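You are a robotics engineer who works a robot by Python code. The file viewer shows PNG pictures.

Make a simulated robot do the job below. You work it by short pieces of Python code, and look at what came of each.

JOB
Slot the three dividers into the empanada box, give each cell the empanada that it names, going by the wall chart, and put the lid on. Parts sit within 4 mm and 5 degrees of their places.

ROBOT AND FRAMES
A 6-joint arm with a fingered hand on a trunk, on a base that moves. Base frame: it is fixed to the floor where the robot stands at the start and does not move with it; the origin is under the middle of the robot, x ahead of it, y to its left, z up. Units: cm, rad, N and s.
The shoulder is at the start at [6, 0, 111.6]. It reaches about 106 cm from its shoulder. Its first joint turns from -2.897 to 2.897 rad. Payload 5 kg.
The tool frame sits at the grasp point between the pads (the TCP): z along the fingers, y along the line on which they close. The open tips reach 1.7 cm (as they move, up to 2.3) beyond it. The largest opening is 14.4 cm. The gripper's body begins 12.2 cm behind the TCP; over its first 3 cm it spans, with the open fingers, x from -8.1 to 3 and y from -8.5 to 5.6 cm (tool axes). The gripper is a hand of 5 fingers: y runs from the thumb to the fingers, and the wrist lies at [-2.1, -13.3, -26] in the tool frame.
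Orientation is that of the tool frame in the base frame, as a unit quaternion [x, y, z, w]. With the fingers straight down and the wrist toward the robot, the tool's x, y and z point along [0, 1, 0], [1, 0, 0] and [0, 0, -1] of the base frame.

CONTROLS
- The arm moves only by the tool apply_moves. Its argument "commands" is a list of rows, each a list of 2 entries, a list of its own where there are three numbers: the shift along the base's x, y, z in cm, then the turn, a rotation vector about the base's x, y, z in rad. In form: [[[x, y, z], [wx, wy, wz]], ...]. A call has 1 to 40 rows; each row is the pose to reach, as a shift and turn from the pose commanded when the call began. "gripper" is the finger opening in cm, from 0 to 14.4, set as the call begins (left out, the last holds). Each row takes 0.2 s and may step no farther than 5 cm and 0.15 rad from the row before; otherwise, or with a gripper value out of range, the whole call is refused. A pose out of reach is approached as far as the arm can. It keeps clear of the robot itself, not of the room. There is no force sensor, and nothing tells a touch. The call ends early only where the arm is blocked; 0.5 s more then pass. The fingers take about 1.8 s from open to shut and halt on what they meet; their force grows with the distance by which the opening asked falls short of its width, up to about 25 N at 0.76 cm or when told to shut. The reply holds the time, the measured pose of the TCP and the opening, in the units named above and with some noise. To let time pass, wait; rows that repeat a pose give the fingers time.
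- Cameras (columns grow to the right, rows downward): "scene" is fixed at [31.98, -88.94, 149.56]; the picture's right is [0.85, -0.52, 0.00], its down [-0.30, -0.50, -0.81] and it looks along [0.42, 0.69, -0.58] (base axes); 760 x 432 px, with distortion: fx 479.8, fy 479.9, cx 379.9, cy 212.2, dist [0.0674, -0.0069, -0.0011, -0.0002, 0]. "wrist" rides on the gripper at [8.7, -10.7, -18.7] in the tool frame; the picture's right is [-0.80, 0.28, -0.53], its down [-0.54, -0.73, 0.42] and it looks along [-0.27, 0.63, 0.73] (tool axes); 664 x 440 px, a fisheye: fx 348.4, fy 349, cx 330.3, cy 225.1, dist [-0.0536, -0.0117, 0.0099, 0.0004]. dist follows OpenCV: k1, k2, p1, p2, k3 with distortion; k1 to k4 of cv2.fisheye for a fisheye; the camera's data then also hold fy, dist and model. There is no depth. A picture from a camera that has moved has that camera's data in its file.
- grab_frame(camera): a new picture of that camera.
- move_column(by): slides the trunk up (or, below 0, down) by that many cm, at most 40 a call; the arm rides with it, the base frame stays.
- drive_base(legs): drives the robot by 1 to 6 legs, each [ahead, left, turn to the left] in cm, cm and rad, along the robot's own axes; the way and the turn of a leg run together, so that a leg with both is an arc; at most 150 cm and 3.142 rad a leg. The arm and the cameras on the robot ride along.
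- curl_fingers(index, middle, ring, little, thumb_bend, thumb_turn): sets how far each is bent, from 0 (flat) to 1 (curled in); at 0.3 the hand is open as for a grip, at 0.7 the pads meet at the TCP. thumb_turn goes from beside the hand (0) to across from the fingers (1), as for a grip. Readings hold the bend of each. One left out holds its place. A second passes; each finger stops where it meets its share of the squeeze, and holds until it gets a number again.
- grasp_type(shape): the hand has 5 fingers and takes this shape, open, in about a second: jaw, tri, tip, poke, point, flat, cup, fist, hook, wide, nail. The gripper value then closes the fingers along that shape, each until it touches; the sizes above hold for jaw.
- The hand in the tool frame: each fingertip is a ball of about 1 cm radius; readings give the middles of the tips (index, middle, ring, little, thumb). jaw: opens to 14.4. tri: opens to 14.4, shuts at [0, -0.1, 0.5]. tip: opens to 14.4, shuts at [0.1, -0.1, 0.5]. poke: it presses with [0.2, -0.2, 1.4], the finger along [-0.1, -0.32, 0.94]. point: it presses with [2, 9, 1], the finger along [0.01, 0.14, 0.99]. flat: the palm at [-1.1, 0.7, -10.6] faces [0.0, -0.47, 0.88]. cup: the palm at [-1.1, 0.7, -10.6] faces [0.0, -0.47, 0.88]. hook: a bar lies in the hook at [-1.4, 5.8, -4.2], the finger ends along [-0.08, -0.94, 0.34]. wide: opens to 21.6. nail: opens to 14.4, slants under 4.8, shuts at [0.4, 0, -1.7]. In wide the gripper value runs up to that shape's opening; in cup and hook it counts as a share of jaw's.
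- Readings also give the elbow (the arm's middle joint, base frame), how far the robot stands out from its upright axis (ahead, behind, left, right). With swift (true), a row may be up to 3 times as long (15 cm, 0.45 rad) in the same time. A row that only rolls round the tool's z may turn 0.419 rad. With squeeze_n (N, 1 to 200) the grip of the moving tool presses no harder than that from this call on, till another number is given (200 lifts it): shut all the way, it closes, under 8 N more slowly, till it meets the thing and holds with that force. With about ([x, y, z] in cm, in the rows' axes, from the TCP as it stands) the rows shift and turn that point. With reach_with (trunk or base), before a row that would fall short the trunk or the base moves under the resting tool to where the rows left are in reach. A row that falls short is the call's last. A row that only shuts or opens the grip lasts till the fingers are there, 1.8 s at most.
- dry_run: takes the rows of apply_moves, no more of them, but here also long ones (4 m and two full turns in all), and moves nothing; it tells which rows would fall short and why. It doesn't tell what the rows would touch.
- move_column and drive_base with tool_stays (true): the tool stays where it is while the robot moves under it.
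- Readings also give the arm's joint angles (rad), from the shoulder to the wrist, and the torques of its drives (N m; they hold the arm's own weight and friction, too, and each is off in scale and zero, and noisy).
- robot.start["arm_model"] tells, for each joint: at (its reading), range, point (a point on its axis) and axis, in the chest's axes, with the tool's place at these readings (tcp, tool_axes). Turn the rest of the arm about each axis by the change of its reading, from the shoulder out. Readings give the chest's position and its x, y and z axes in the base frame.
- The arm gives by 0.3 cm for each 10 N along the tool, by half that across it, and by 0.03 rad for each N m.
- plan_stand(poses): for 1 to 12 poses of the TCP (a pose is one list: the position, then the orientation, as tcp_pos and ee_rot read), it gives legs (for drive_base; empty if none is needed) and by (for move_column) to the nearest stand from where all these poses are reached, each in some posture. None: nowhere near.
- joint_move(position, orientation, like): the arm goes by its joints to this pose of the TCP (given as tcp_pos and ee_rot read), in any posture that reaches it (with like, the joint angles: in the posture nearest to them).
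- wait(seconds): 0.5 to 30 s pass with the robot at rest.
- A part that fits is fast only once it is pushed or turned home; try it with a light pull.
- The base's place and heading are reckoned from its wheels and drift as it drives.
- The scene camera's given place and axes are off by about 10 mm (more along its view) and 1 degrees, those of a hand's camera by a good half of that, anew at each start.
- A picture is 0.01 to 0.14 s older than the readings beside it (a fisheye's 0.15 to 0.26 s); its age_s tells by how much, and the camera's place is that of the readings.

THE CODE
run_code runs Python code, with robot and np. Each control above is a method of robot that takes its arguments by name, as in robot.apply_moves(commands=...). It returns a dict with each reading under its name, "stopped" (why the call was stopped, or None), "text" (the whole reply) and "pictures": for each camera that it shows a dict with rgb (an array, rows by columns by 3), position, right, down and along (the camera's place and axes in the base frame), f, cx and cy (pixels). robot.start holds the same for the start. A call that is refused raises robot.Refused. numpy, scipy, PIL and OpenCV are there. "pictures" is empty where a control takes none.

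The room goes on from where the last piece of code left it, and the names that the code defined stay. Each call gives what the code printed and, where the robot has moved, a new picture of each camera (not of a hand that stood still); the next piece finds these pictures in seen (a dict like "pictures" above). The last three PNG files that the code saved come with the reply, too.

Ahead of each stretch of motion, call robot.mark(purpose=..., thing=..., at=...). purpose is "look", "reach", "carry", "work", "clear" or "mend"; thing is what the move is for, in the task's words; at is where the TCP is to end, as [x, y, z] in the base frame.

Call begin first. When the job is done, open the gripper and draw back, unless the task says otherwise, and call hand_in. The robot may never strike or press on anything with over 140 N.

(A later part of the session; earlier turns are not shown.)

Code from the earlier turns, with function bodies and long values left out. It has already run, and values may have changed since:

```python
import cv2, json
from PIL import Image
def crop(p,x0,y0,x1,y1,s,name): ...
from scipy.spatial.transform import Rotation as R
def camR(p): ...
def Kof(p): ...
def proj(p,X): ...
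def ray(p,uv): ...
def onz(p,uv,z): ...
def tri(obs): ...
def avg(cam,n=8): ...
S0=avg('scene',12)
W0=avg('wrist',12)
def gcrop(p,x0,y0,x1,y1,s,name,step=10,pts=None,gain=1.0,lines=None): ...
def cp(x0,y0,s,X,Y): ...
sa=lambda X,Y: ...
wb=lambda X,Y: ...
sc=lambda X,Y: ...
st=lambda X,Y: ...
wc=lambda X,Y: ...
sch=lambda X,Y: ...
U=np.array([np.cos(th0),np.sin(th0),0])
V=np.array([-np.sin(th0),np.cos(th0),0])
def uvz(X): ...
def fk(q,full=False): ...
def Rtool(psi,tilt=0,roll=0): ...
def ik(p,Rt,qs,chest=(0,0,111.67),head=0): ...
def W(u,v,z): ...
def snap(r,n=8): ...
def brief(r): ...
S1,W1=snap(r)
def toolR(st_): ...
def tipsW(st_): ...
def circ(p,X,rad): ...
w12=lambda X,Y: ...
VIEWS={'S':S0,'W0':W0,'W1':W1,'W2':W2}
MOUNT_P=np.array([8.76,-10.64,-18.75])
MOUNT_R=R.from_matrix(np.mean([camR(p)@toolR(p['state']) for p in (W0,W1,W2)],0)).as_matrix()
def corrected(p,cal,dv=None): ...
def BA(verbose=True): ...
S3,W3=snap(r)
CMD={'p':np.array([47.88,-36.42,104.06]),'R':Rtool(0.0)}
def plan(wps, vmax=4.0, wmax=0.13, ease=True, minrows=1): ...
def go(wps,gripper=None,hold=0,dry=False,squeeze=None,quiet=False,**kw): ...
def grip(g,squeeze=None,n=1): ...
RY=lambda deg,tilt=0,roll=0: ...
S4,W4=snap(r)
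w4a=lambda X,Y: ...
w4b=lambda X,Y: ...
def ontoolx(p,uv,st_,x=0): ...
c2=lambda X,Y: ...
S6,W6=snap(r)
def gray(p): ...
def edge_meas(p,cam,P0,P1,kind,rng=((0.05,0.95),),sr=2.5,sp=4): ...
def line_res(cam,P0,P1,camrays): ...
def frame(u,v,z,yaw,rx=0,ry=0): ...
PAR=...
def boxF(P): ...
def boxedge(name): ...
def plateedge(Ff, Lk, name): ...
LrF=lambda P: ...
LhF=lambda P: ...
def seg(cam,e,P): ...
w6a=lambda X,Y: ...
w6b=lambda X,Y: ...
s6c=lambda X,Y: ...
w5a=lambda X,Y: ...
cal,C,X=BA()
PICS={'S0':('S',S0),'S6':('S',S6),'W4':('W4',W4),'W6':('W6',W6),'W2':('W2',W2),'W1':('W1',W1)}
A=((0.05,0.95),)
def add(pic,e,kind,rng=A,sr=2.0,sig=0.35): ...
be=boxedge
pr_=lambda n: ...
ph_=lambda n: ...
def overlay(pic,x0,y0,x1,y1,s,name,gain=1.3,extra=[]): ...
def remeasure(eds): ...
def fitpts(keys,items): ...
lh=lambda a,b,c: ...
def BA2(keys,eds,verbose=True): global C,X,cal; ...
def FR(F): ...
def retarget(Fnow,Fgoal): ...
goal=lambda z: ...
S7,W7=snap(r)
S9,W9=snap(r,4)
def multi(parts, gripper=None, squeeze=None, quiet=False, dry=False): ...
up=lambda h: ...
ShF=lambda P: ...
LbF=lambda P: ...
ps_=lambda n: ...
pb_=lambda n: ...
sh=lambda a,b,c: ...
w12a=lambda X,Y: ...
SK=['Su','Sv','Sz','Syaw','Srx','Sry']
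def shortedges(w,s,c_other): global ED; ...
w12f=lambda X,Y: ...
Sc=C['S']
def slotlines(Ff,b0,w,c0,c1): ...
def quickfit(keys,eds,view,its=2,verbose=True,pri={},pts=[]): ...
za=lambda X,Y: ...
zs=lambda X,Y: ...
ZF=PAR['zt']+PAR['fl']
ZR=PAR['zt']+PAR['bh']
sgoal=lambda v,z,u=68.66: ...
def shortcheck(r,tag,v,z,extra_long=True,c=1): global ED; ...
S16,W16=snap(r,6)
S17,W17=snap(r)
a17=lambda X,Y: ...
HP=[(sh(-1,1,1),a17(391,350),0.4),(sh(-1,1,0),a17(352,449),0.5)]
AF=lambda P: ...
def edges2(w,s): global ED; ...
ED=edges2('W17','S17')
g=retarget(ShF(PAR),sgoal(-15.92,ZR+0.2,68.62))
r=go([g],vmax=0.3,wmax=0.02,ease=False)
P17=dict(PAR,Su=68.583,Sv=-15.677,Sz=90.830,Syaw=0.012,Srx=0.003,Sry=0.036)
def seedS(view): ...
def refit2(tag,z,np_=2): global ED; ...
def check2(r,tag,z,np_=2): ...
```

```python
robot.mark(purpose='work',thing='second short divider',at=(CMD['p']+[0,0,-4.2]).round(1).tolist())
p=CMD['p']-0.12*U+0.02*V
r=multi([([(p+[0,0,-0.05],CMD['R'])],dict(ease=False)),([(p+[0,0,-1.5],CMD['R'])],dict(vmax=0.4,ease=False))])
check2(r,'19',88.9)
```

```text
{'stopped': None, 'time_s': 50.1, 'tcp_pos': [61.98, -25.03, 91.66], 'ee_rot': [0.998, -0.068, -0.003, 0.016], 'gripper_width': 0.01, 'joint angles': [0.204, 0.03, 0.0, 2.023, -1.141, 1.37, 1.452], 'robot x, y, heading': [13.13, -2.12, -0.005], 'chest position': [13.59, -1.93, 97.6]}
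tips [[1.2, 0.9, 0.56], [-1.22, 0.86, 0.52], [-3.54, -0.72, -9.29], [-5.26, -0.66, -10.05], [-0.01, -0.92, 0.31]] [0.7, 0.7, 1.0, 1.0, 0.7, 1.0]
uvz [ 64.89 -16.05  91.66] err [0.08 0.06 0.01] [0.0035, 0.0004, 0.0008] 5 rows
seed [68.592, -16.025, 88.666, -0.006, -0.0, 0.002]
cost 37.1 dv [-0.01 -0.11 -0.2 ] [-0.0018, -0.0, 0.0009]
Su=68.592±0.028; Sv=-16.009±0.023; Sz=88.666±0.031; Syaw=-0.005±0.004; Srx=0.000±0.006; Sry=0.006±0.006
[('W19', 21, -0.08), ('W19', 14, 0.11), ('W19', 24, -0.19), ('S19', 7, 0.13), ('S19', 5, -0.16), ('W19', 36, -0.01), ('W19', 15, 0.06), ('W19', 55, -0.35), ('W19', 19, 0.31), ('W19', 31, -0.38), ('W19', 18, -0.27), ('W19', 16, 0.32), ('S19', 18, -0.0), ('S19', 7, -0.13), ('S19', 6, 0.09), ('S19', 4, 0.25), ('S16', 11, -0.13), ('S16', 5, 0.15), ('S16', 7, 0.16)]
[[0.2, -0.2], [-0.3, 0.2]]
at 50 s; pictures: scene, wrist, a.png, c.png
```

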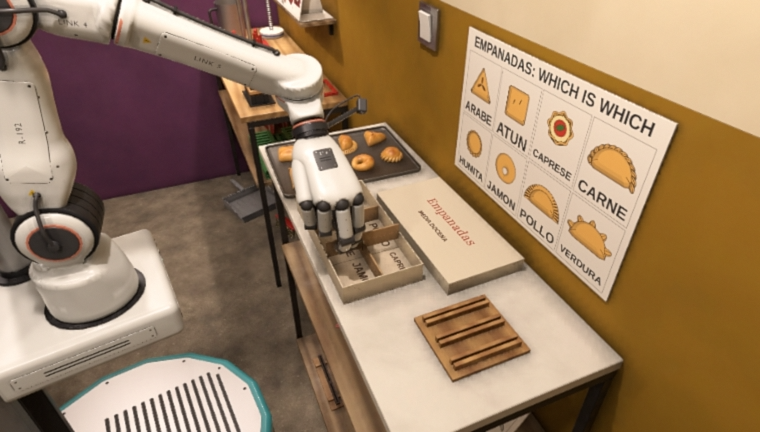

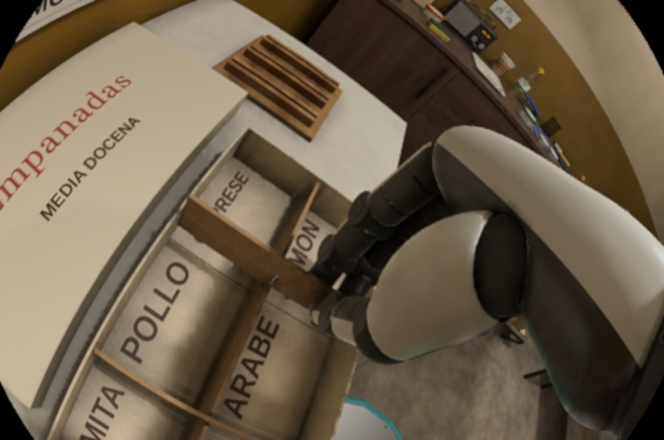

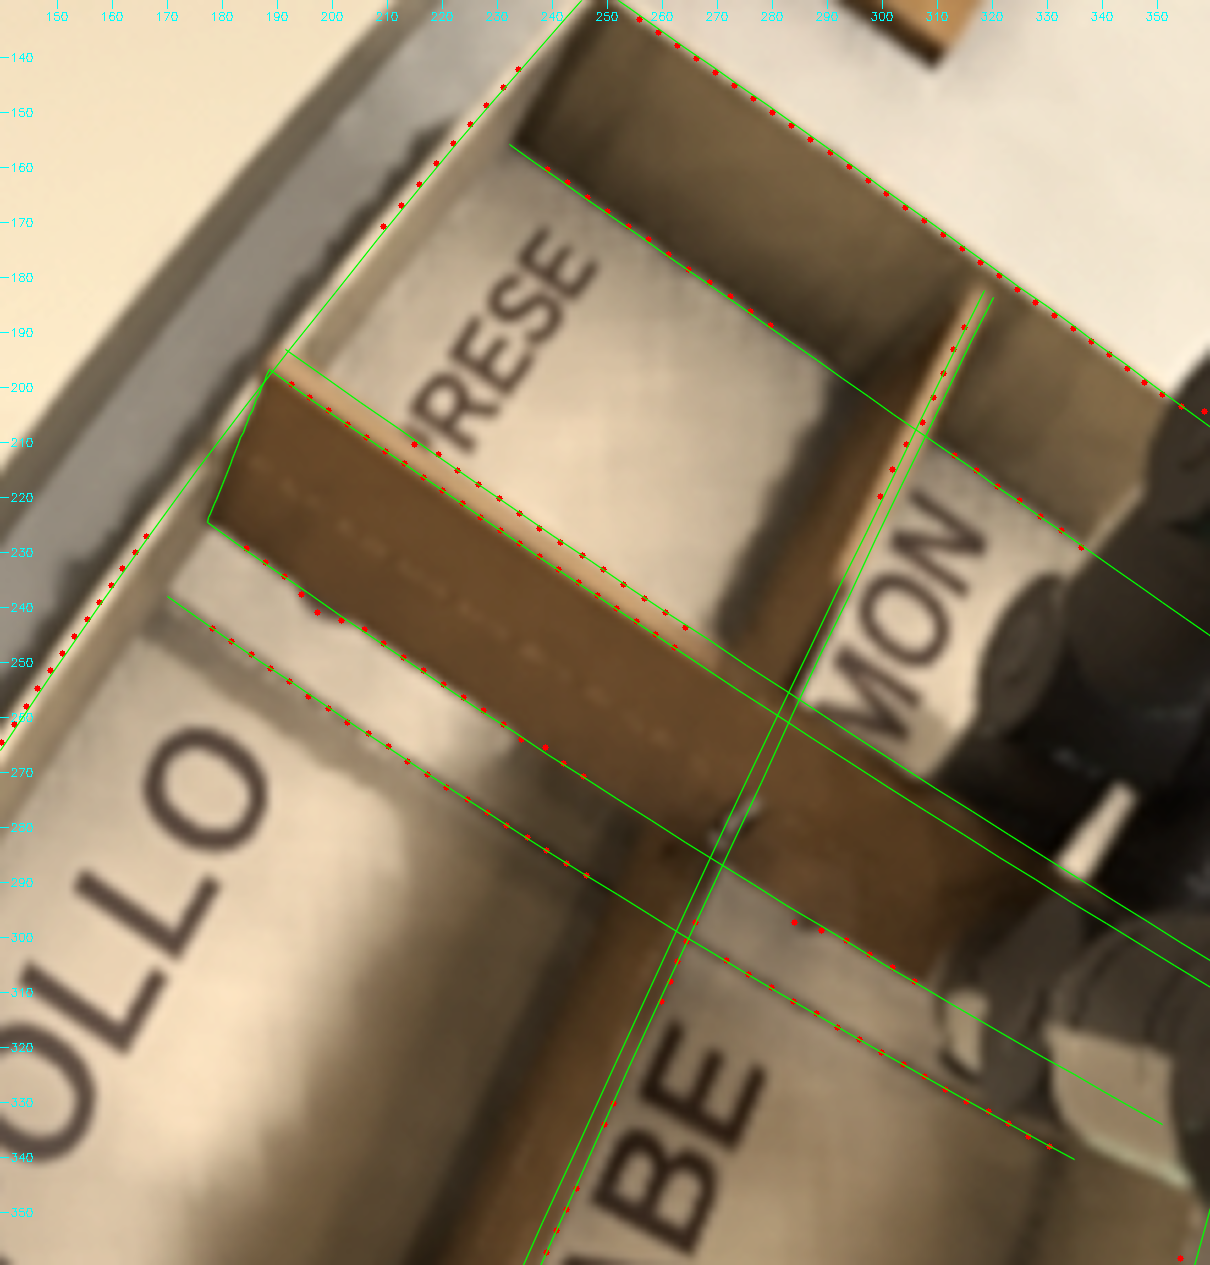

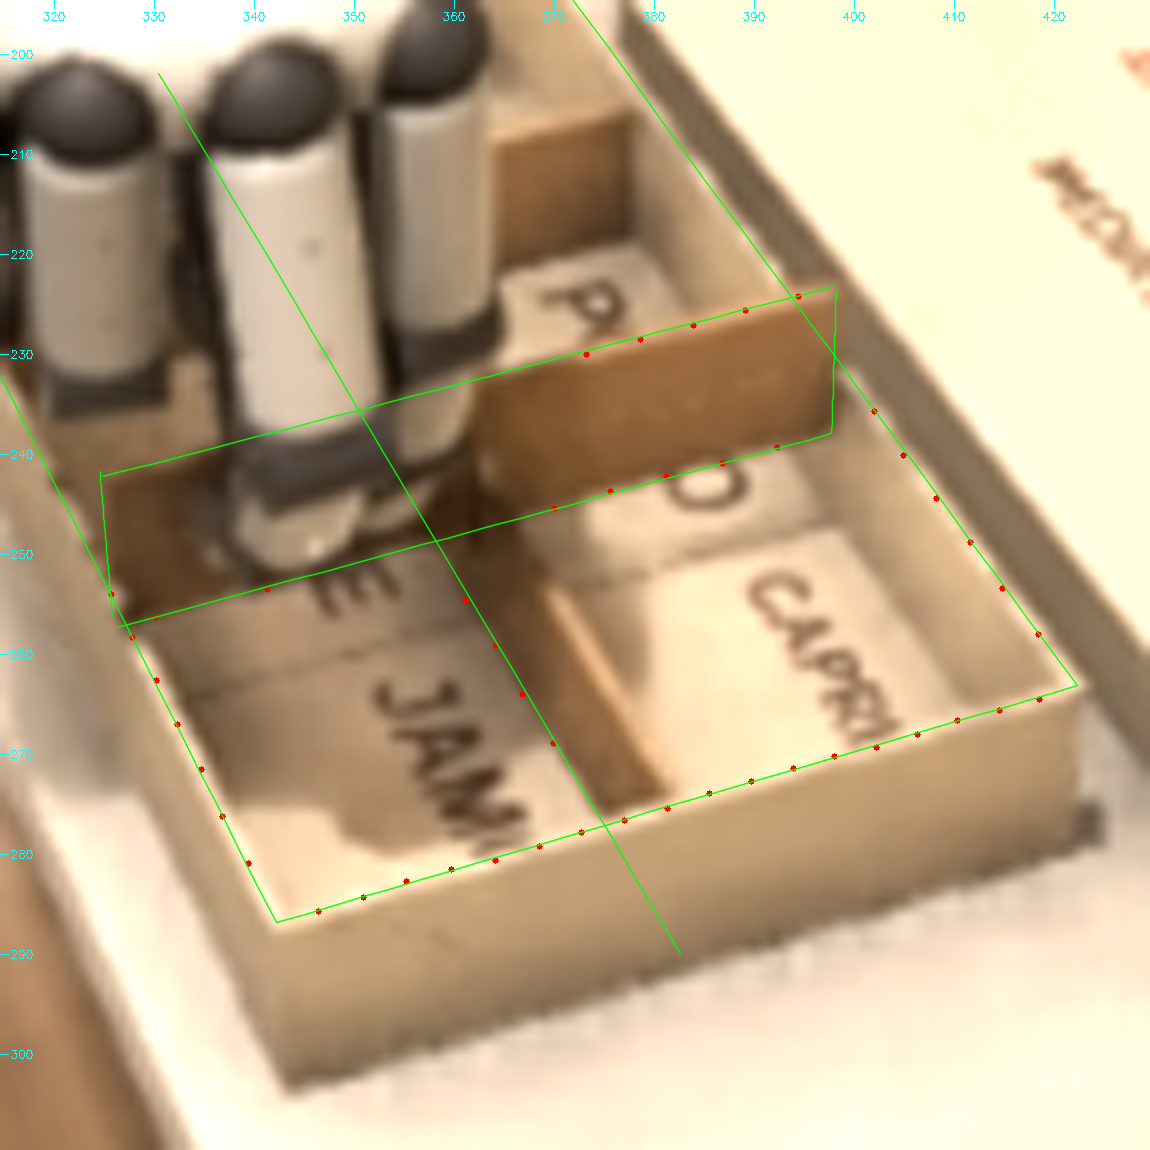

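```python
dz=(ZF-0.02)-PAR['Sz']
p=CMD['p']+0.07*V+0.03*U
r=go([(p+[0,0,-0.4],CMD['R']),(p+[0,0,dz],CMD['R'])],vmax=0.55)
check2(r,'20',86.2,1);print(ZF)
```

```text
{'stopped': None, 'time_s': 51.9, 'tcp_pos': [62.04, -24.88, 89.27], 'ee_rot': [0.998, -0.068, -0.003, 0.016], 'gripper_width': 0.02, 'joint angles': [0.201, 0.059, 0.0, 2.054, -1.141, 1.319, 1.518], 'robot x, y, heading': [13.13, -2.12, -0.005], 'chest position': [13.59, -1.93, 97.6]}
tips [[1.2, 0.9, 0.56], [-1.22, 0.86, 0.52], [-3.55, -0.66, -9.3], [-5.26, -0.66, -10.05], [-0.01, -0.92, 0.31]] [0.7, 0.7, 1.0, 1.0, 0.7, 1.0]
uvz [ 64.93 -15.89  89.27] err [0.1  0.14 0.09] [0.0035, 0.0004, 0.0008] 7 rows
seed [68.605, -15.742, 86.486, -0.007, 0.001, 0.002]
cost 54.5 dv [ 0.29 -0.03  0.03] [-0.0002, 0.0094, 0.0039]
Su=68.592±0.037; Sv=-15.749±0.032; Sz=86.422±0.042; Syaw=-0.013±0.005; Srx=-0.031±0.008; Sry=0.021±0.006
[('W20', 20, -0.02), ('W20', 13, -0.04), ('W20', 20, -0.01), ('S20', 7, -0.26), ('S20', 5, 0.33), ('W20', 18, -0.64), ('W20', 60, -0.5), ('W20', 19, 0.22), ('W20', 32, -0.24), ('W20', 19, 0.06), ('W20', 10, 0.92), ('S20', 17, 0.05), ('S20', 7, -0.13), ('S20', 6, 0.09), ('S20', 2, -0.34), ('S16', 11, -0.13), ('S16', 5, 0.15), ('S16', 7, 0.16)]
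[[-0.1, 0.2]]
86.2183835051354
at 52 s; pictures: scene, wrist, a.png, c.png
```

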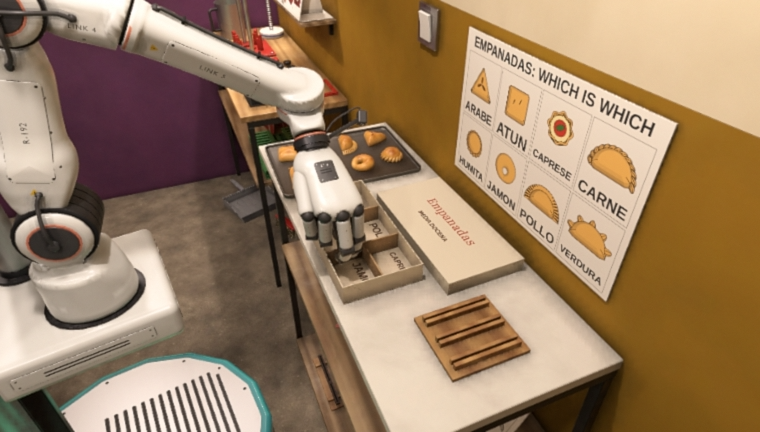

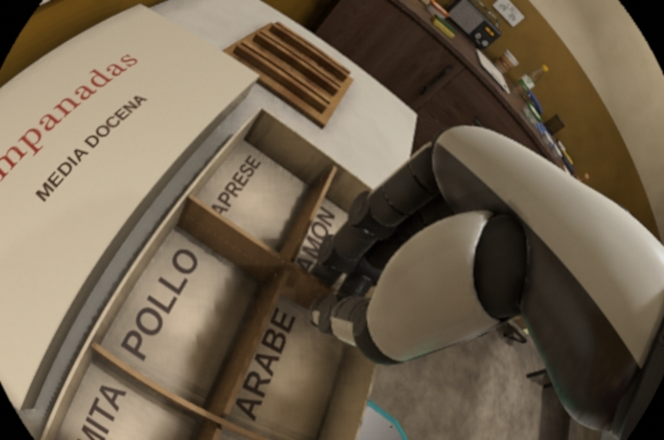

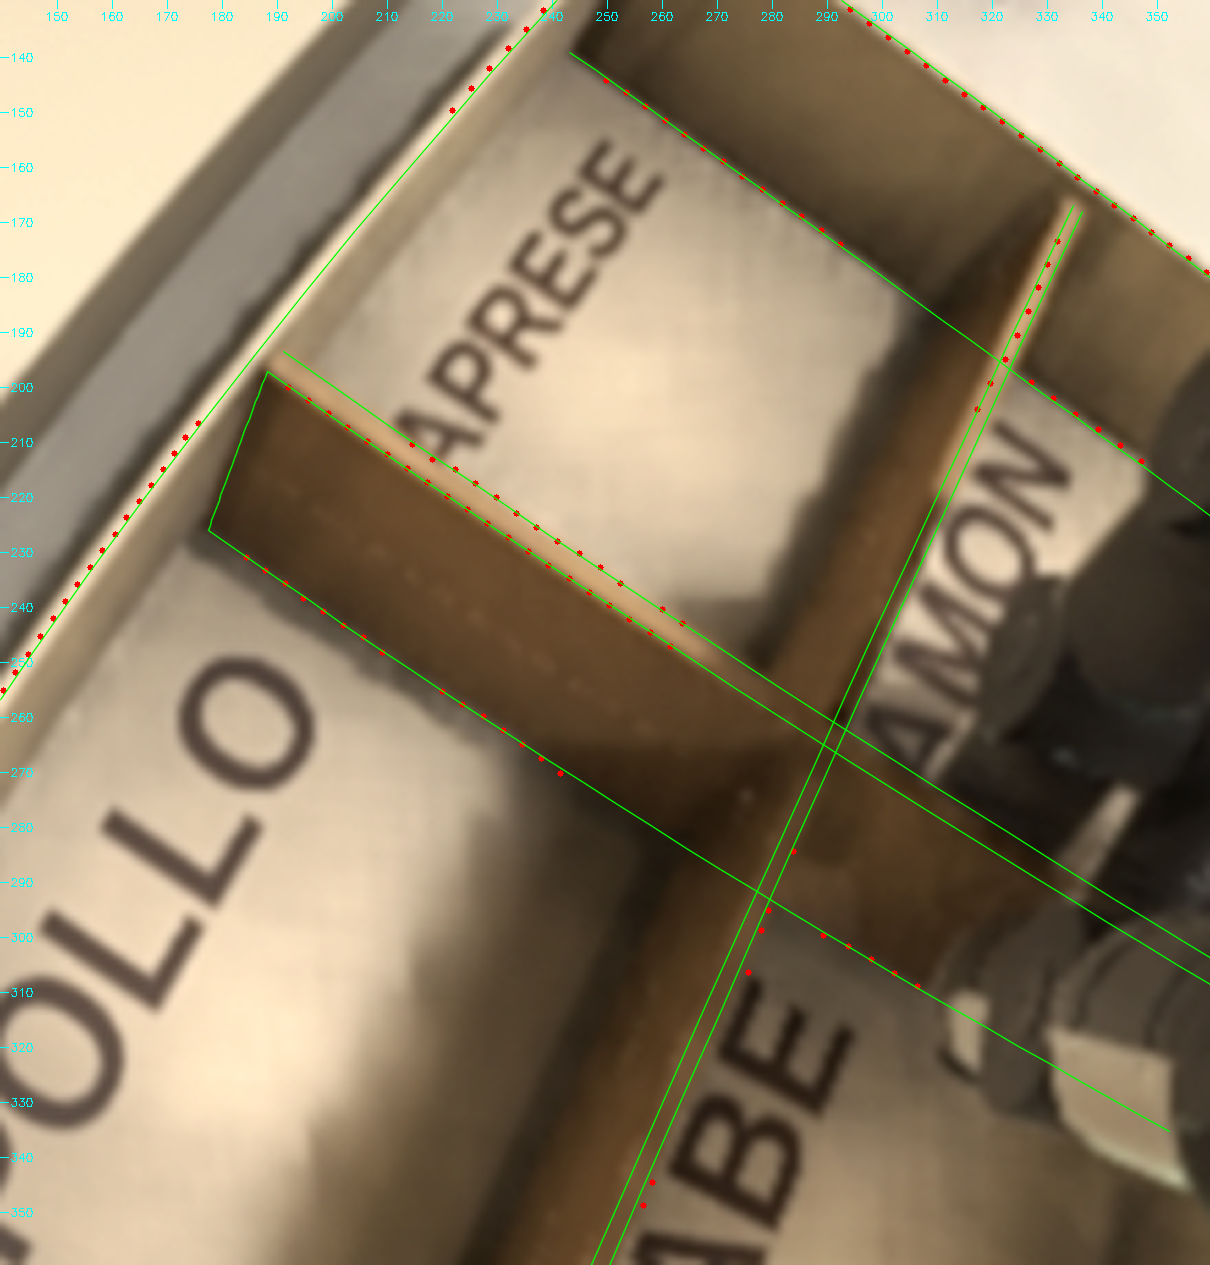

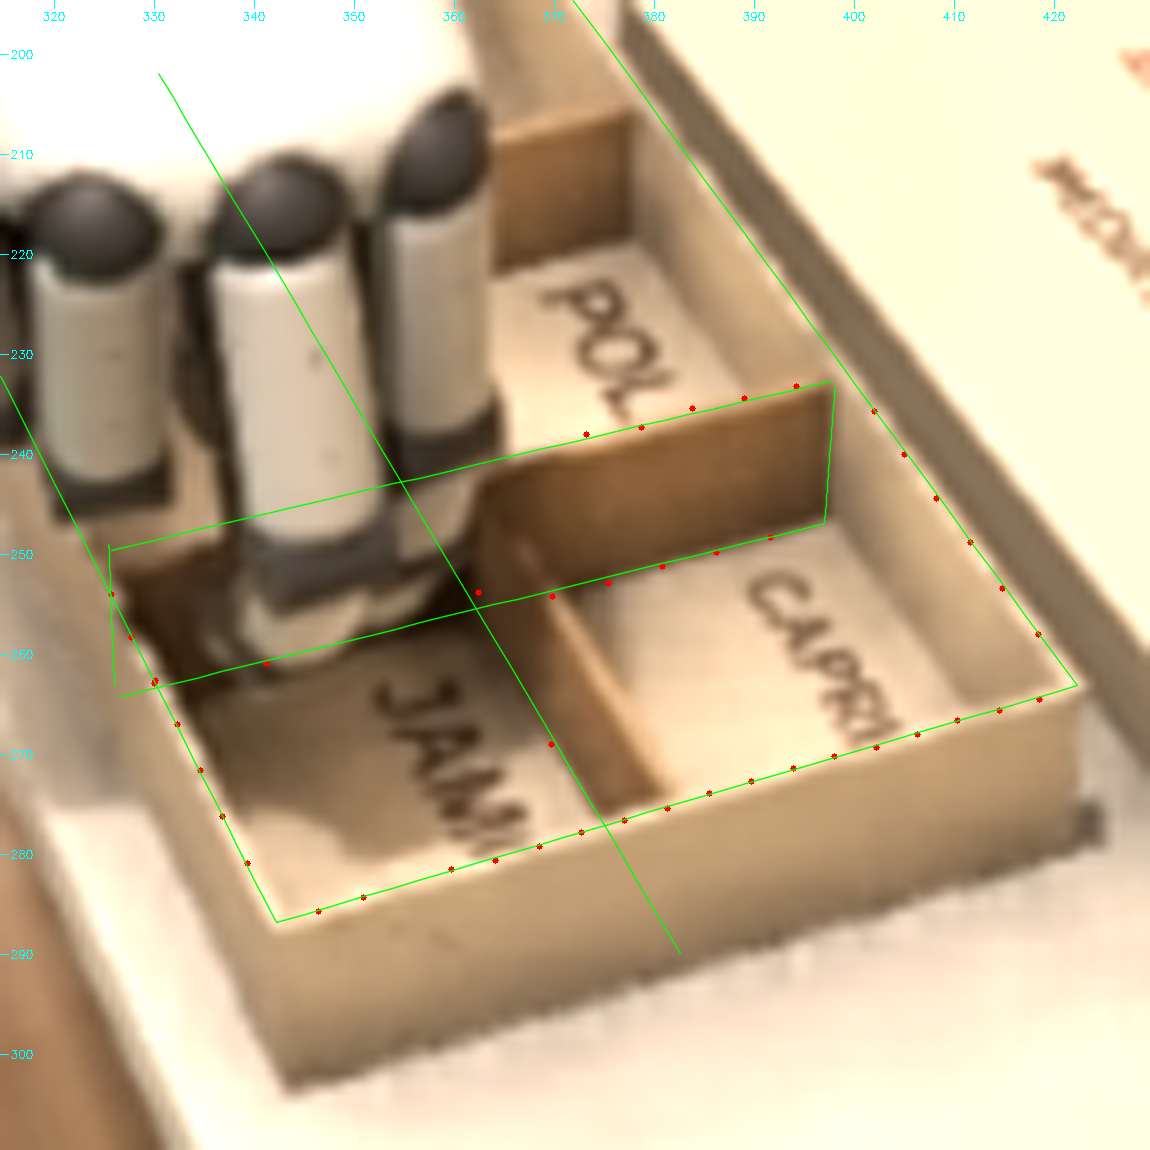

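```python
r=go([up(-0.18)],quiet=True)
robot.mark(purpose='clear',thing='second short divider',at=(CMD['p']+[0,0,4]).round(1).tolist())
r=grip(2.0)
S21,W21=snap(r,6)
def ortho(p,cam,z,u0,u1,v0,v1,s,name=None,gain=1.2,marks=[],polys=[]):
    us=np.arange(u1,u0,-1/s);vs=np.arange(v1,v0,-1/s);UU,VV=np.meshgrid(us,vs,indexing='ij')
    Xw=UU[...,None]*U+VV[...,None]*V+np.array([0,0,z]);uv=proj(cam,Xw.reshape(-1,3)).reshape(UU.shape+(2,)).astype(np.float32)
    im=cv2.remap(np.clip(p['rgb']*gain,0,255).astype(np.uint8),uv[...,0],uv[...,1],cv2.INTER_CUBIC)
    f=lambda u,v:(int(round((v1-v)*s)),int(round((u1-u)*s)))
    for u in range(int(np.ceil(u0)),int(u1)+1):
        if u%2==0: y=f(u,0)[1];cv2.line(im,(0,y),(8,y),(0,255,255),1);cv2.putText(im,str(u),(10,y+4),0,0.4,(0,255,255),1)
    for v in range(int(np.ceil(v0)),int(v1)+1):
        if v%2==0: x=f(0,v)[0];cv2.line(im,(x,0),(x,8),(0,255,255),1);cv2.putText(im,str(v),(x-8,20),0,0.4,(0,255,255),1)
    for u,v in marks: cv2.circle(im,f(u,v),3,(255,0,0),-1)
    for L in polys: cv2.polylines(im,[np.array([f(u,v) for u,v in L],np.int32)],False,(0,255,0),1,cv2.LINE_AA)
    if name: Image.fromarray(im).save(name)
    return im
gcrop(W6,0,0,240,270,5,'a.png',gain=1.1)
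ims=[ortho(p,c,87.0,59,98,9,38,18) for p,c in((S0,Sc),(W1,C['W1']),(W6,C['W6']))]
Image.fromarray(np.hstack(ims)).save('b.png')
gcrop(S0,265,120,425,200,9,'c.png')
```

```text
{'stopped': None, 'time_s': 54.0, 'tcp_pos': [61.85, -24.98, 89.03], 'ee_rot': [0.998, -0.068, -0.002, 0.016], 'gripper_width': 2.06, 'joint angles': [0.202, 0.059, 0.0, 2.059, -1.141, 1.314, 1.524], 'robot x, y, heading': [13.12, -2.12, -0.005], 'chest position': [13.59, -1.93, 97.6]}
tips [[1.22, 1.96, 0.57], [-1.24, 1.99, 0.61], [-3.5, -0.98, -8.02], [-5.19, -1.06, -9.06], [0.0, -2.03, 0.38]] [0.64, 0.65, 0.96, 0.98, 0.64, 1.0]
at 54 s; pictures: scene, wrist, a.png, b.png, c.png
```

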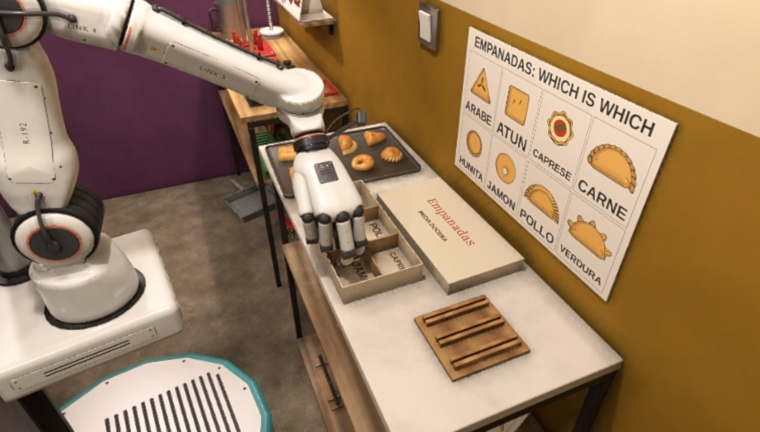

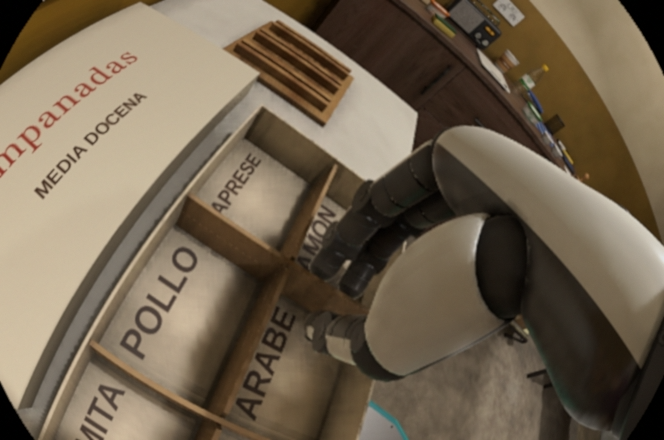

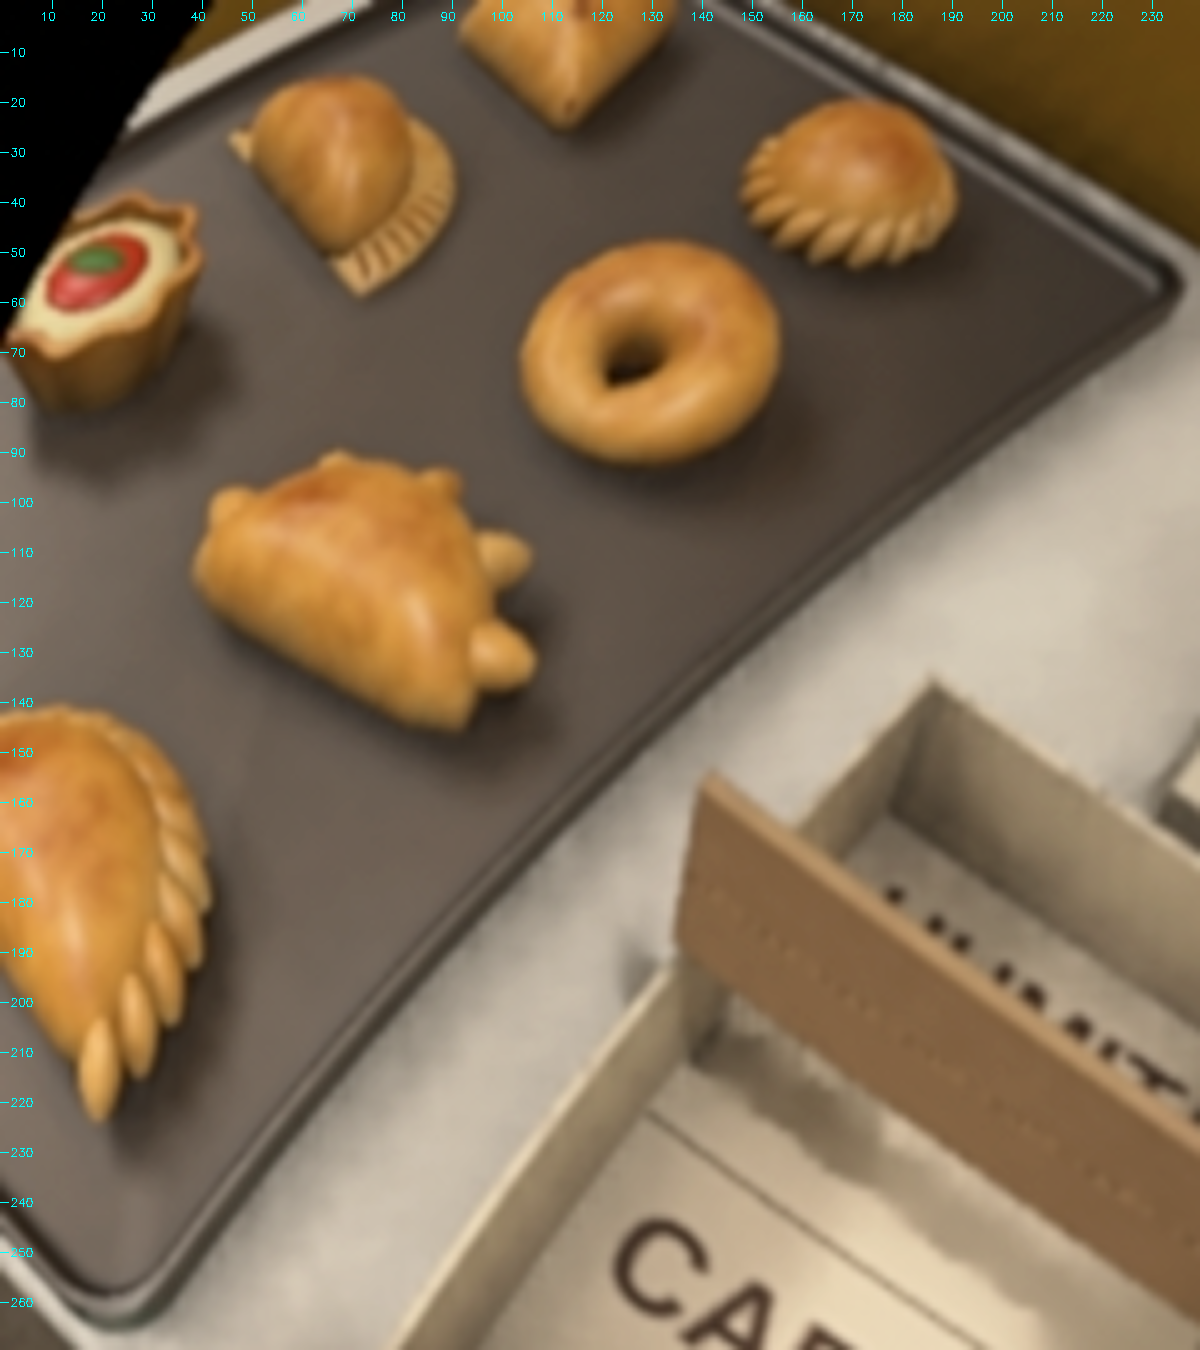

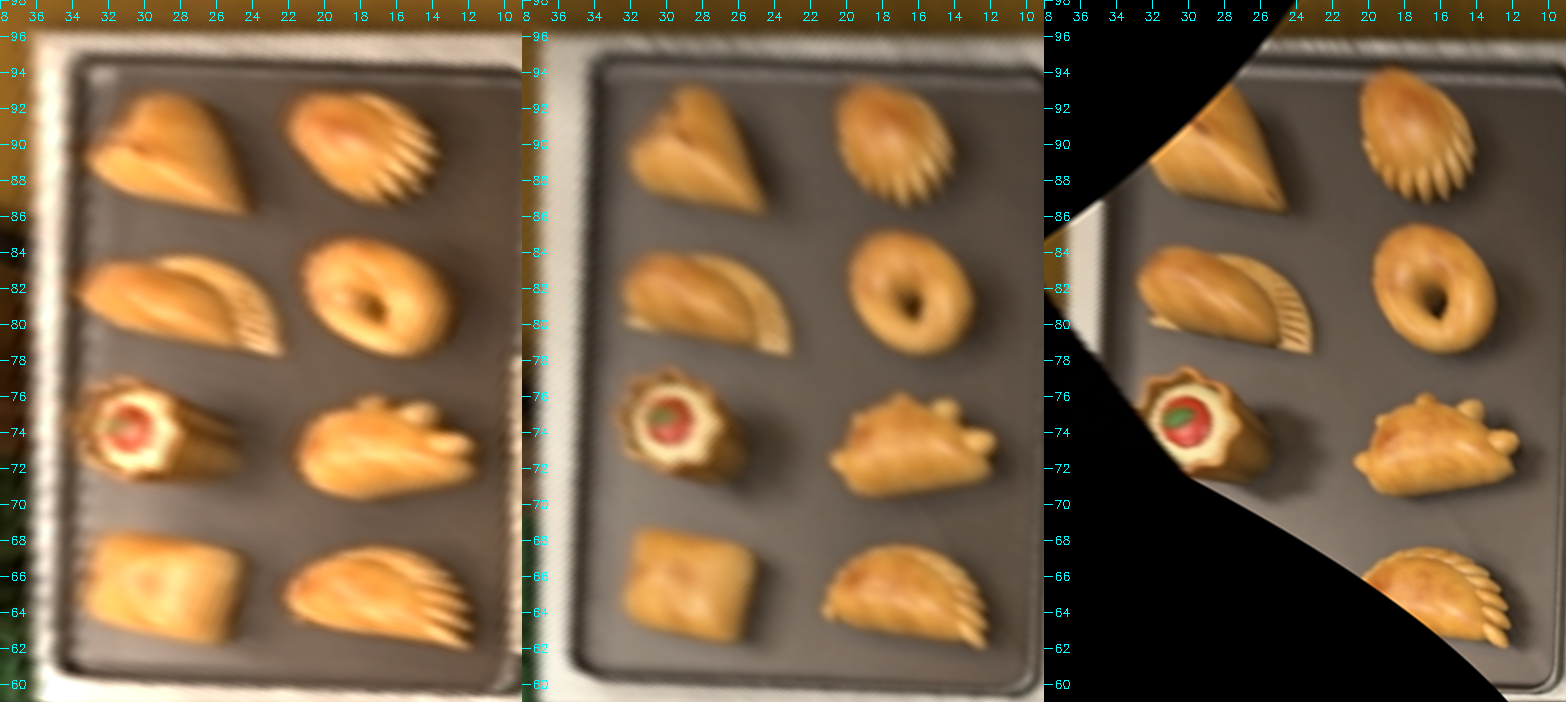

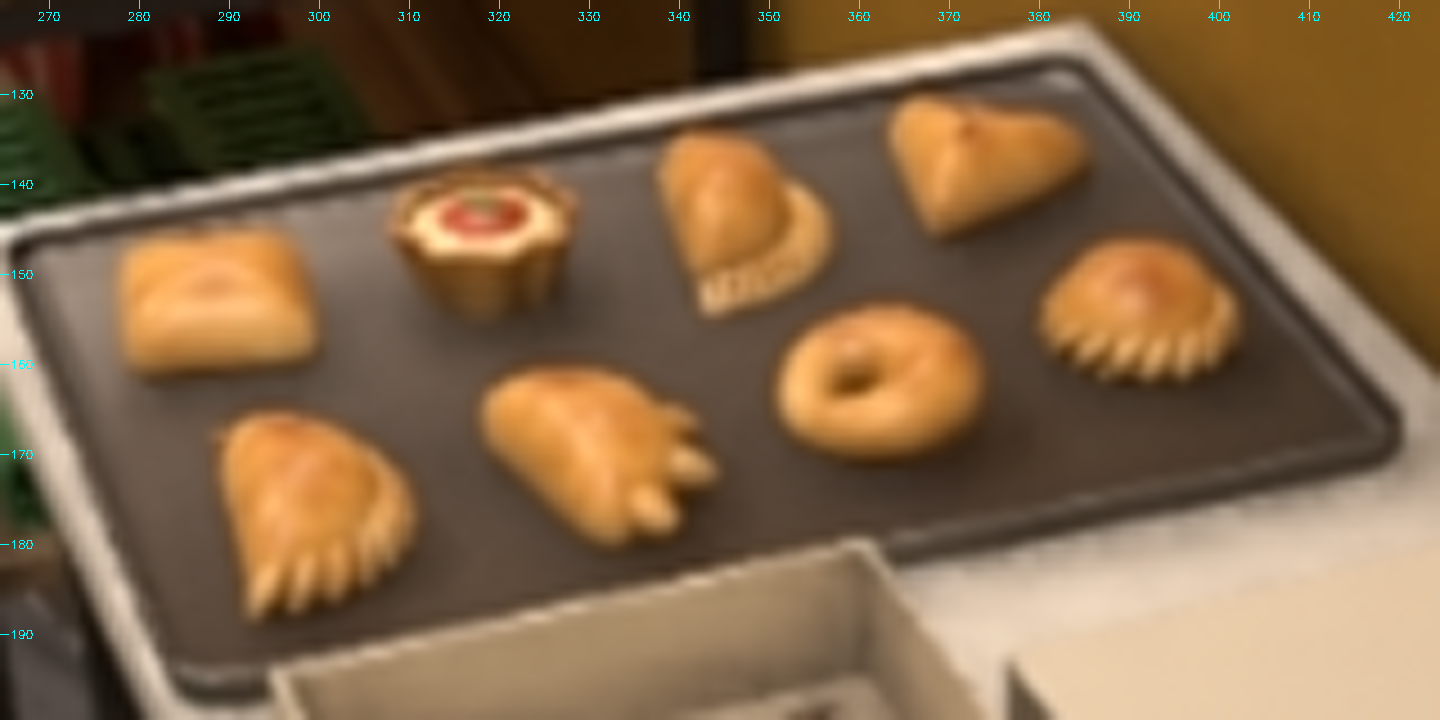

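```python
def w_tool(uv,x):
    p=W4;c=corrected(p,cal);Rt=camR(p).T@MOUNT_R;o=Rt.T@(c['position']-p['position'])+MOUNT_P;v=ray(c,uv)@Rt
    t=(x-o[0])/v[:,0];return o+v*t[:,None]
print('open2',w_tool([w4a(915,455),w4a(1050,297)],2.2),w_tool([w4a(915,455),w4a(1050,297)],2.4))
print('closed',w_tool([w5a(930,447),w5a(1052,297)],2.2))
gcrop(W3,320,110,480,260,6,'a.png',gain=2.5)
gcrop(S9,300,150,400,260,10,'b.png',gain=1.8,pts=proj(Sc,tipsW(S9['state'])))
gcrop(S3,205,170,370,290,7,'c.png',gain=2.0,pts=proj(Sc,tipsW(S3['state'])))
```

```text
open2 [[ 2.2   3.79 -0.59]
 [ 2.2   5.47 -3.79]] [[ 2.4   3.34 -1.15]
 [ 2.4   4.96 -4.25]]
closed [[ 2.2   2.32 -1.04]
 [ 2.2   4.3  -4.05]]
at 54 s; pictures: a.png, b.png, c.png
```

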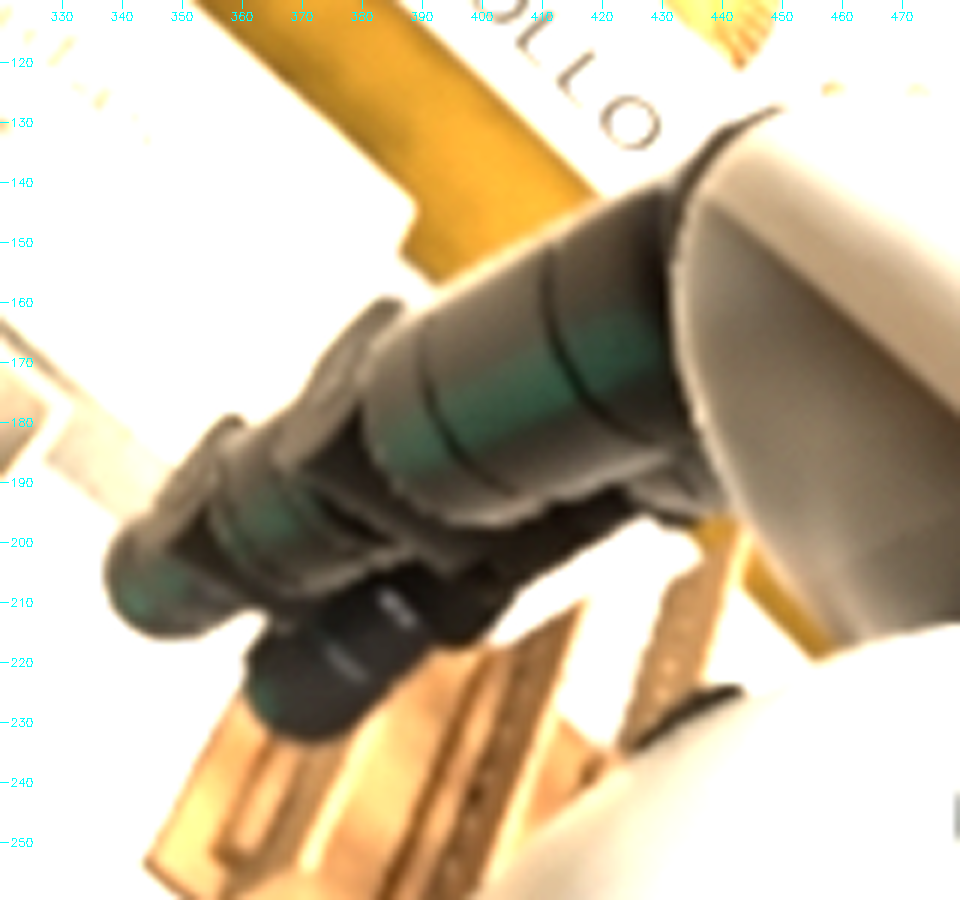

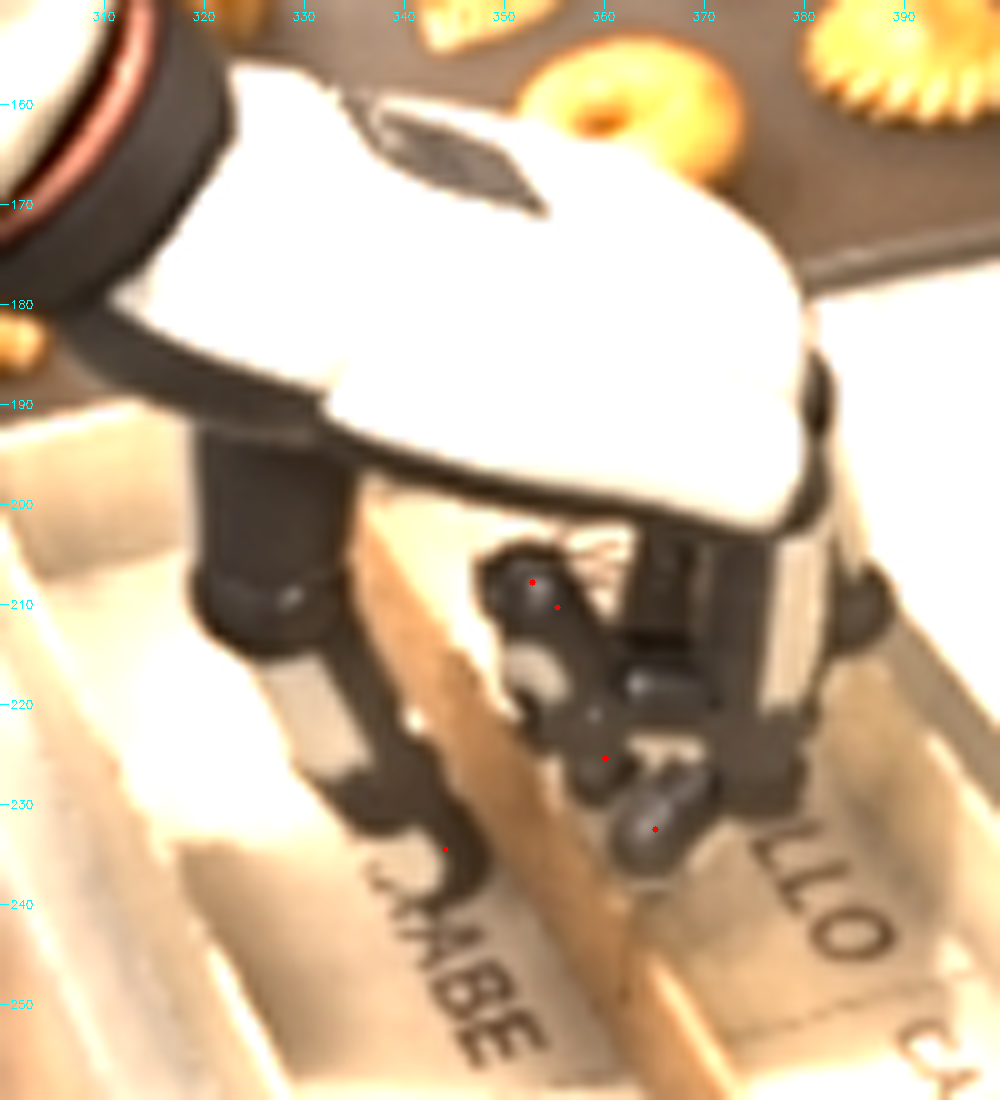

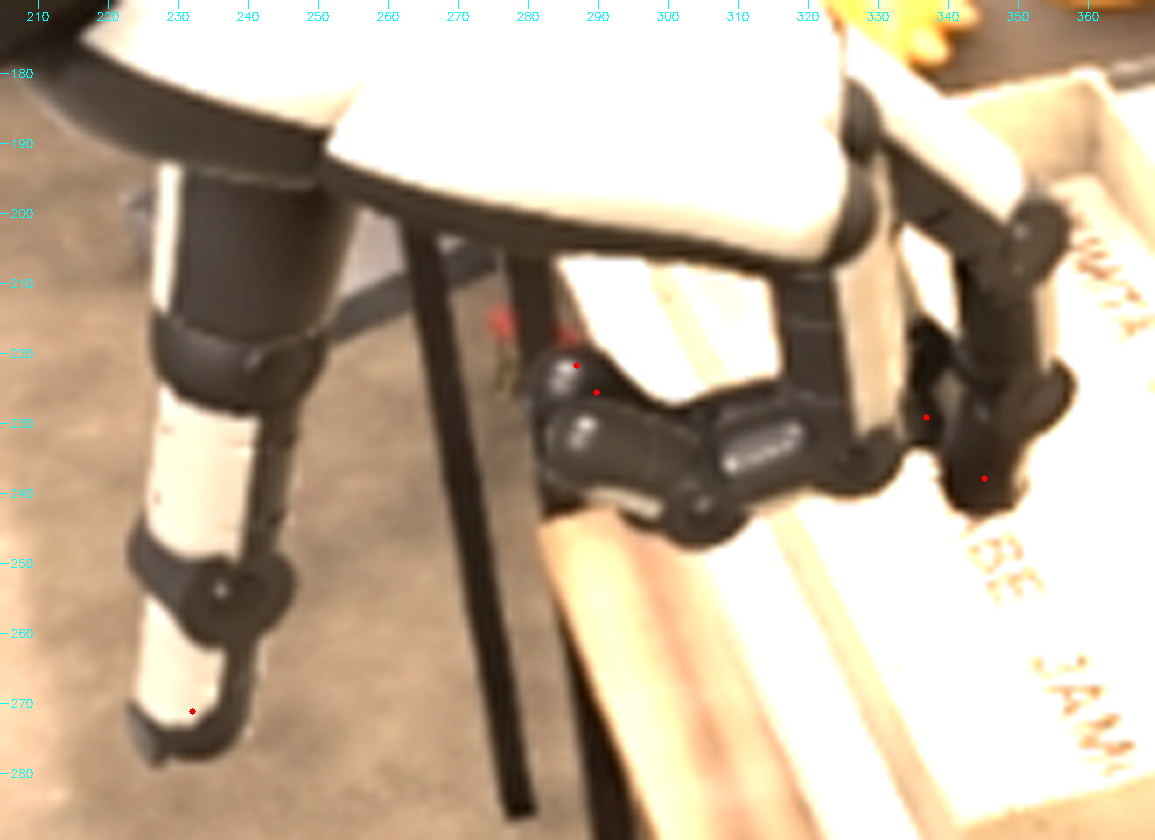

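```python
b9=lambda X,Y:cp(300,150,10,X,Y)
print('thumb at 2',ontoolx(Sc,[b9(428,862),b9(385,785),b9(272,590)],S9['state'],0), 'mid PIP',ontoolx(Sc,[b9(852,612)],S9['state'],-1.25))
c3=lambda X,Y:cp(205,170,7,X,Y)
print('open mid',ontoolx(Sc,[c3(982,478),c3(1030,392),c3(1025,243)],S3['state'],-1.3),'thumb',ontoolx(Sc,[c3(190,712),c3(212,585),c3(240,350)],S3['state'],0))
from scipy import ndimage as ndi
def contour(p,cam,cen,zc=87.6):
    im=p['rgb'].astype(float);s=(im[...,0]-im[...,2])/(im.sum(2)+20)
    c=proj(cam,W(cen[0],cen[1],zc))[0];k=4
    x0,y0=int(max(c[0]-70,0)),int(max(c[1]-70,0));sub=im[y0:int(c[1])+70,x0:int(c[0])+70]
    sub=cv2.resize(sub,None,fx=k,fy=k,interpolation=cv2.INTER_CUBIC);q=sub[...,0]-1.25*sub[...,2]
    m=ndi.binary_fill_holes(q>32);lab,n=ndi.label(m)
    ci=((c-[x0,y0]+.5)*k).astype(int)
    if not(0<=ci[1]<lab.shape[0] and 0<=ci[0]<lab.shape[1]): return np.zeros((0,2))
    l=lab[ci[1],ci[0]]
    if l==0: return np.zeros((0,2))
    cs,_=cv2.findContours((lab==l).astype(np.uint8),cv2.RETR_EXTERNAL,cv2.CHAIN_APPROX_NONE);pts=max(cs,key=len)[:,0,:].astype(float)
    pts=(pts+.5)/k-.5+[x0,y0];pts=pts[(pts[:,0]>2)&(pts[:,1]>2)]
    return pts[::max(1,len(pts)//60)]
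EMP={'carne':(64.8,16.5),'verd':(73,16.3),'jamon':(81,16.1),'humita':(89.5,16.6),'cap':(73.2,27.6),'pollo':(81,27.4),'arabe':(89,27.8)}
VW={'S':(S0,Sc),'W1':(W1,C['W1']),'W0':(W0,C['W0']),'W6':(W6,C['W6']),'W7':(W7,C['W7'])}
CT={(e,v):contour(p,c,EMP[e]) for e in EMP for v,(p,c) in VW.items()}
gcrop(W6,0,0,240,270,4,'a.png',pts=[q for e in EMP for q in CT[e,'W6']]);gcrop(W1,30,20,200,150,6,'b.png',pts=[q for e in EMP for q in CT[e,'W1']]);gcrop(S0,265,120,425,200,7,'c.png',pts=[q for e in EMP for q in CT[e,'S']])
```

```text
thumb at 2 [[ 0.   -2.42  0.59]
 [ 0.   -3.14 -1.64]
 [ 0.   -4.95 -7.01]] mid PIP [[-1.25  6.46 -3.48]]
open mid [[-1.3   8.17  0.55]
 [-1.3   9.4  -1.27]
 [-1.3   9.43 -5.1 ]] thumb [[ 0.   -8.39  0.29]
 [ 0.   -7.47 -2.52]
 [ 0.   -6.06 -7.54]]
at 54 s; pictures: a.png, b.png, c.png
```

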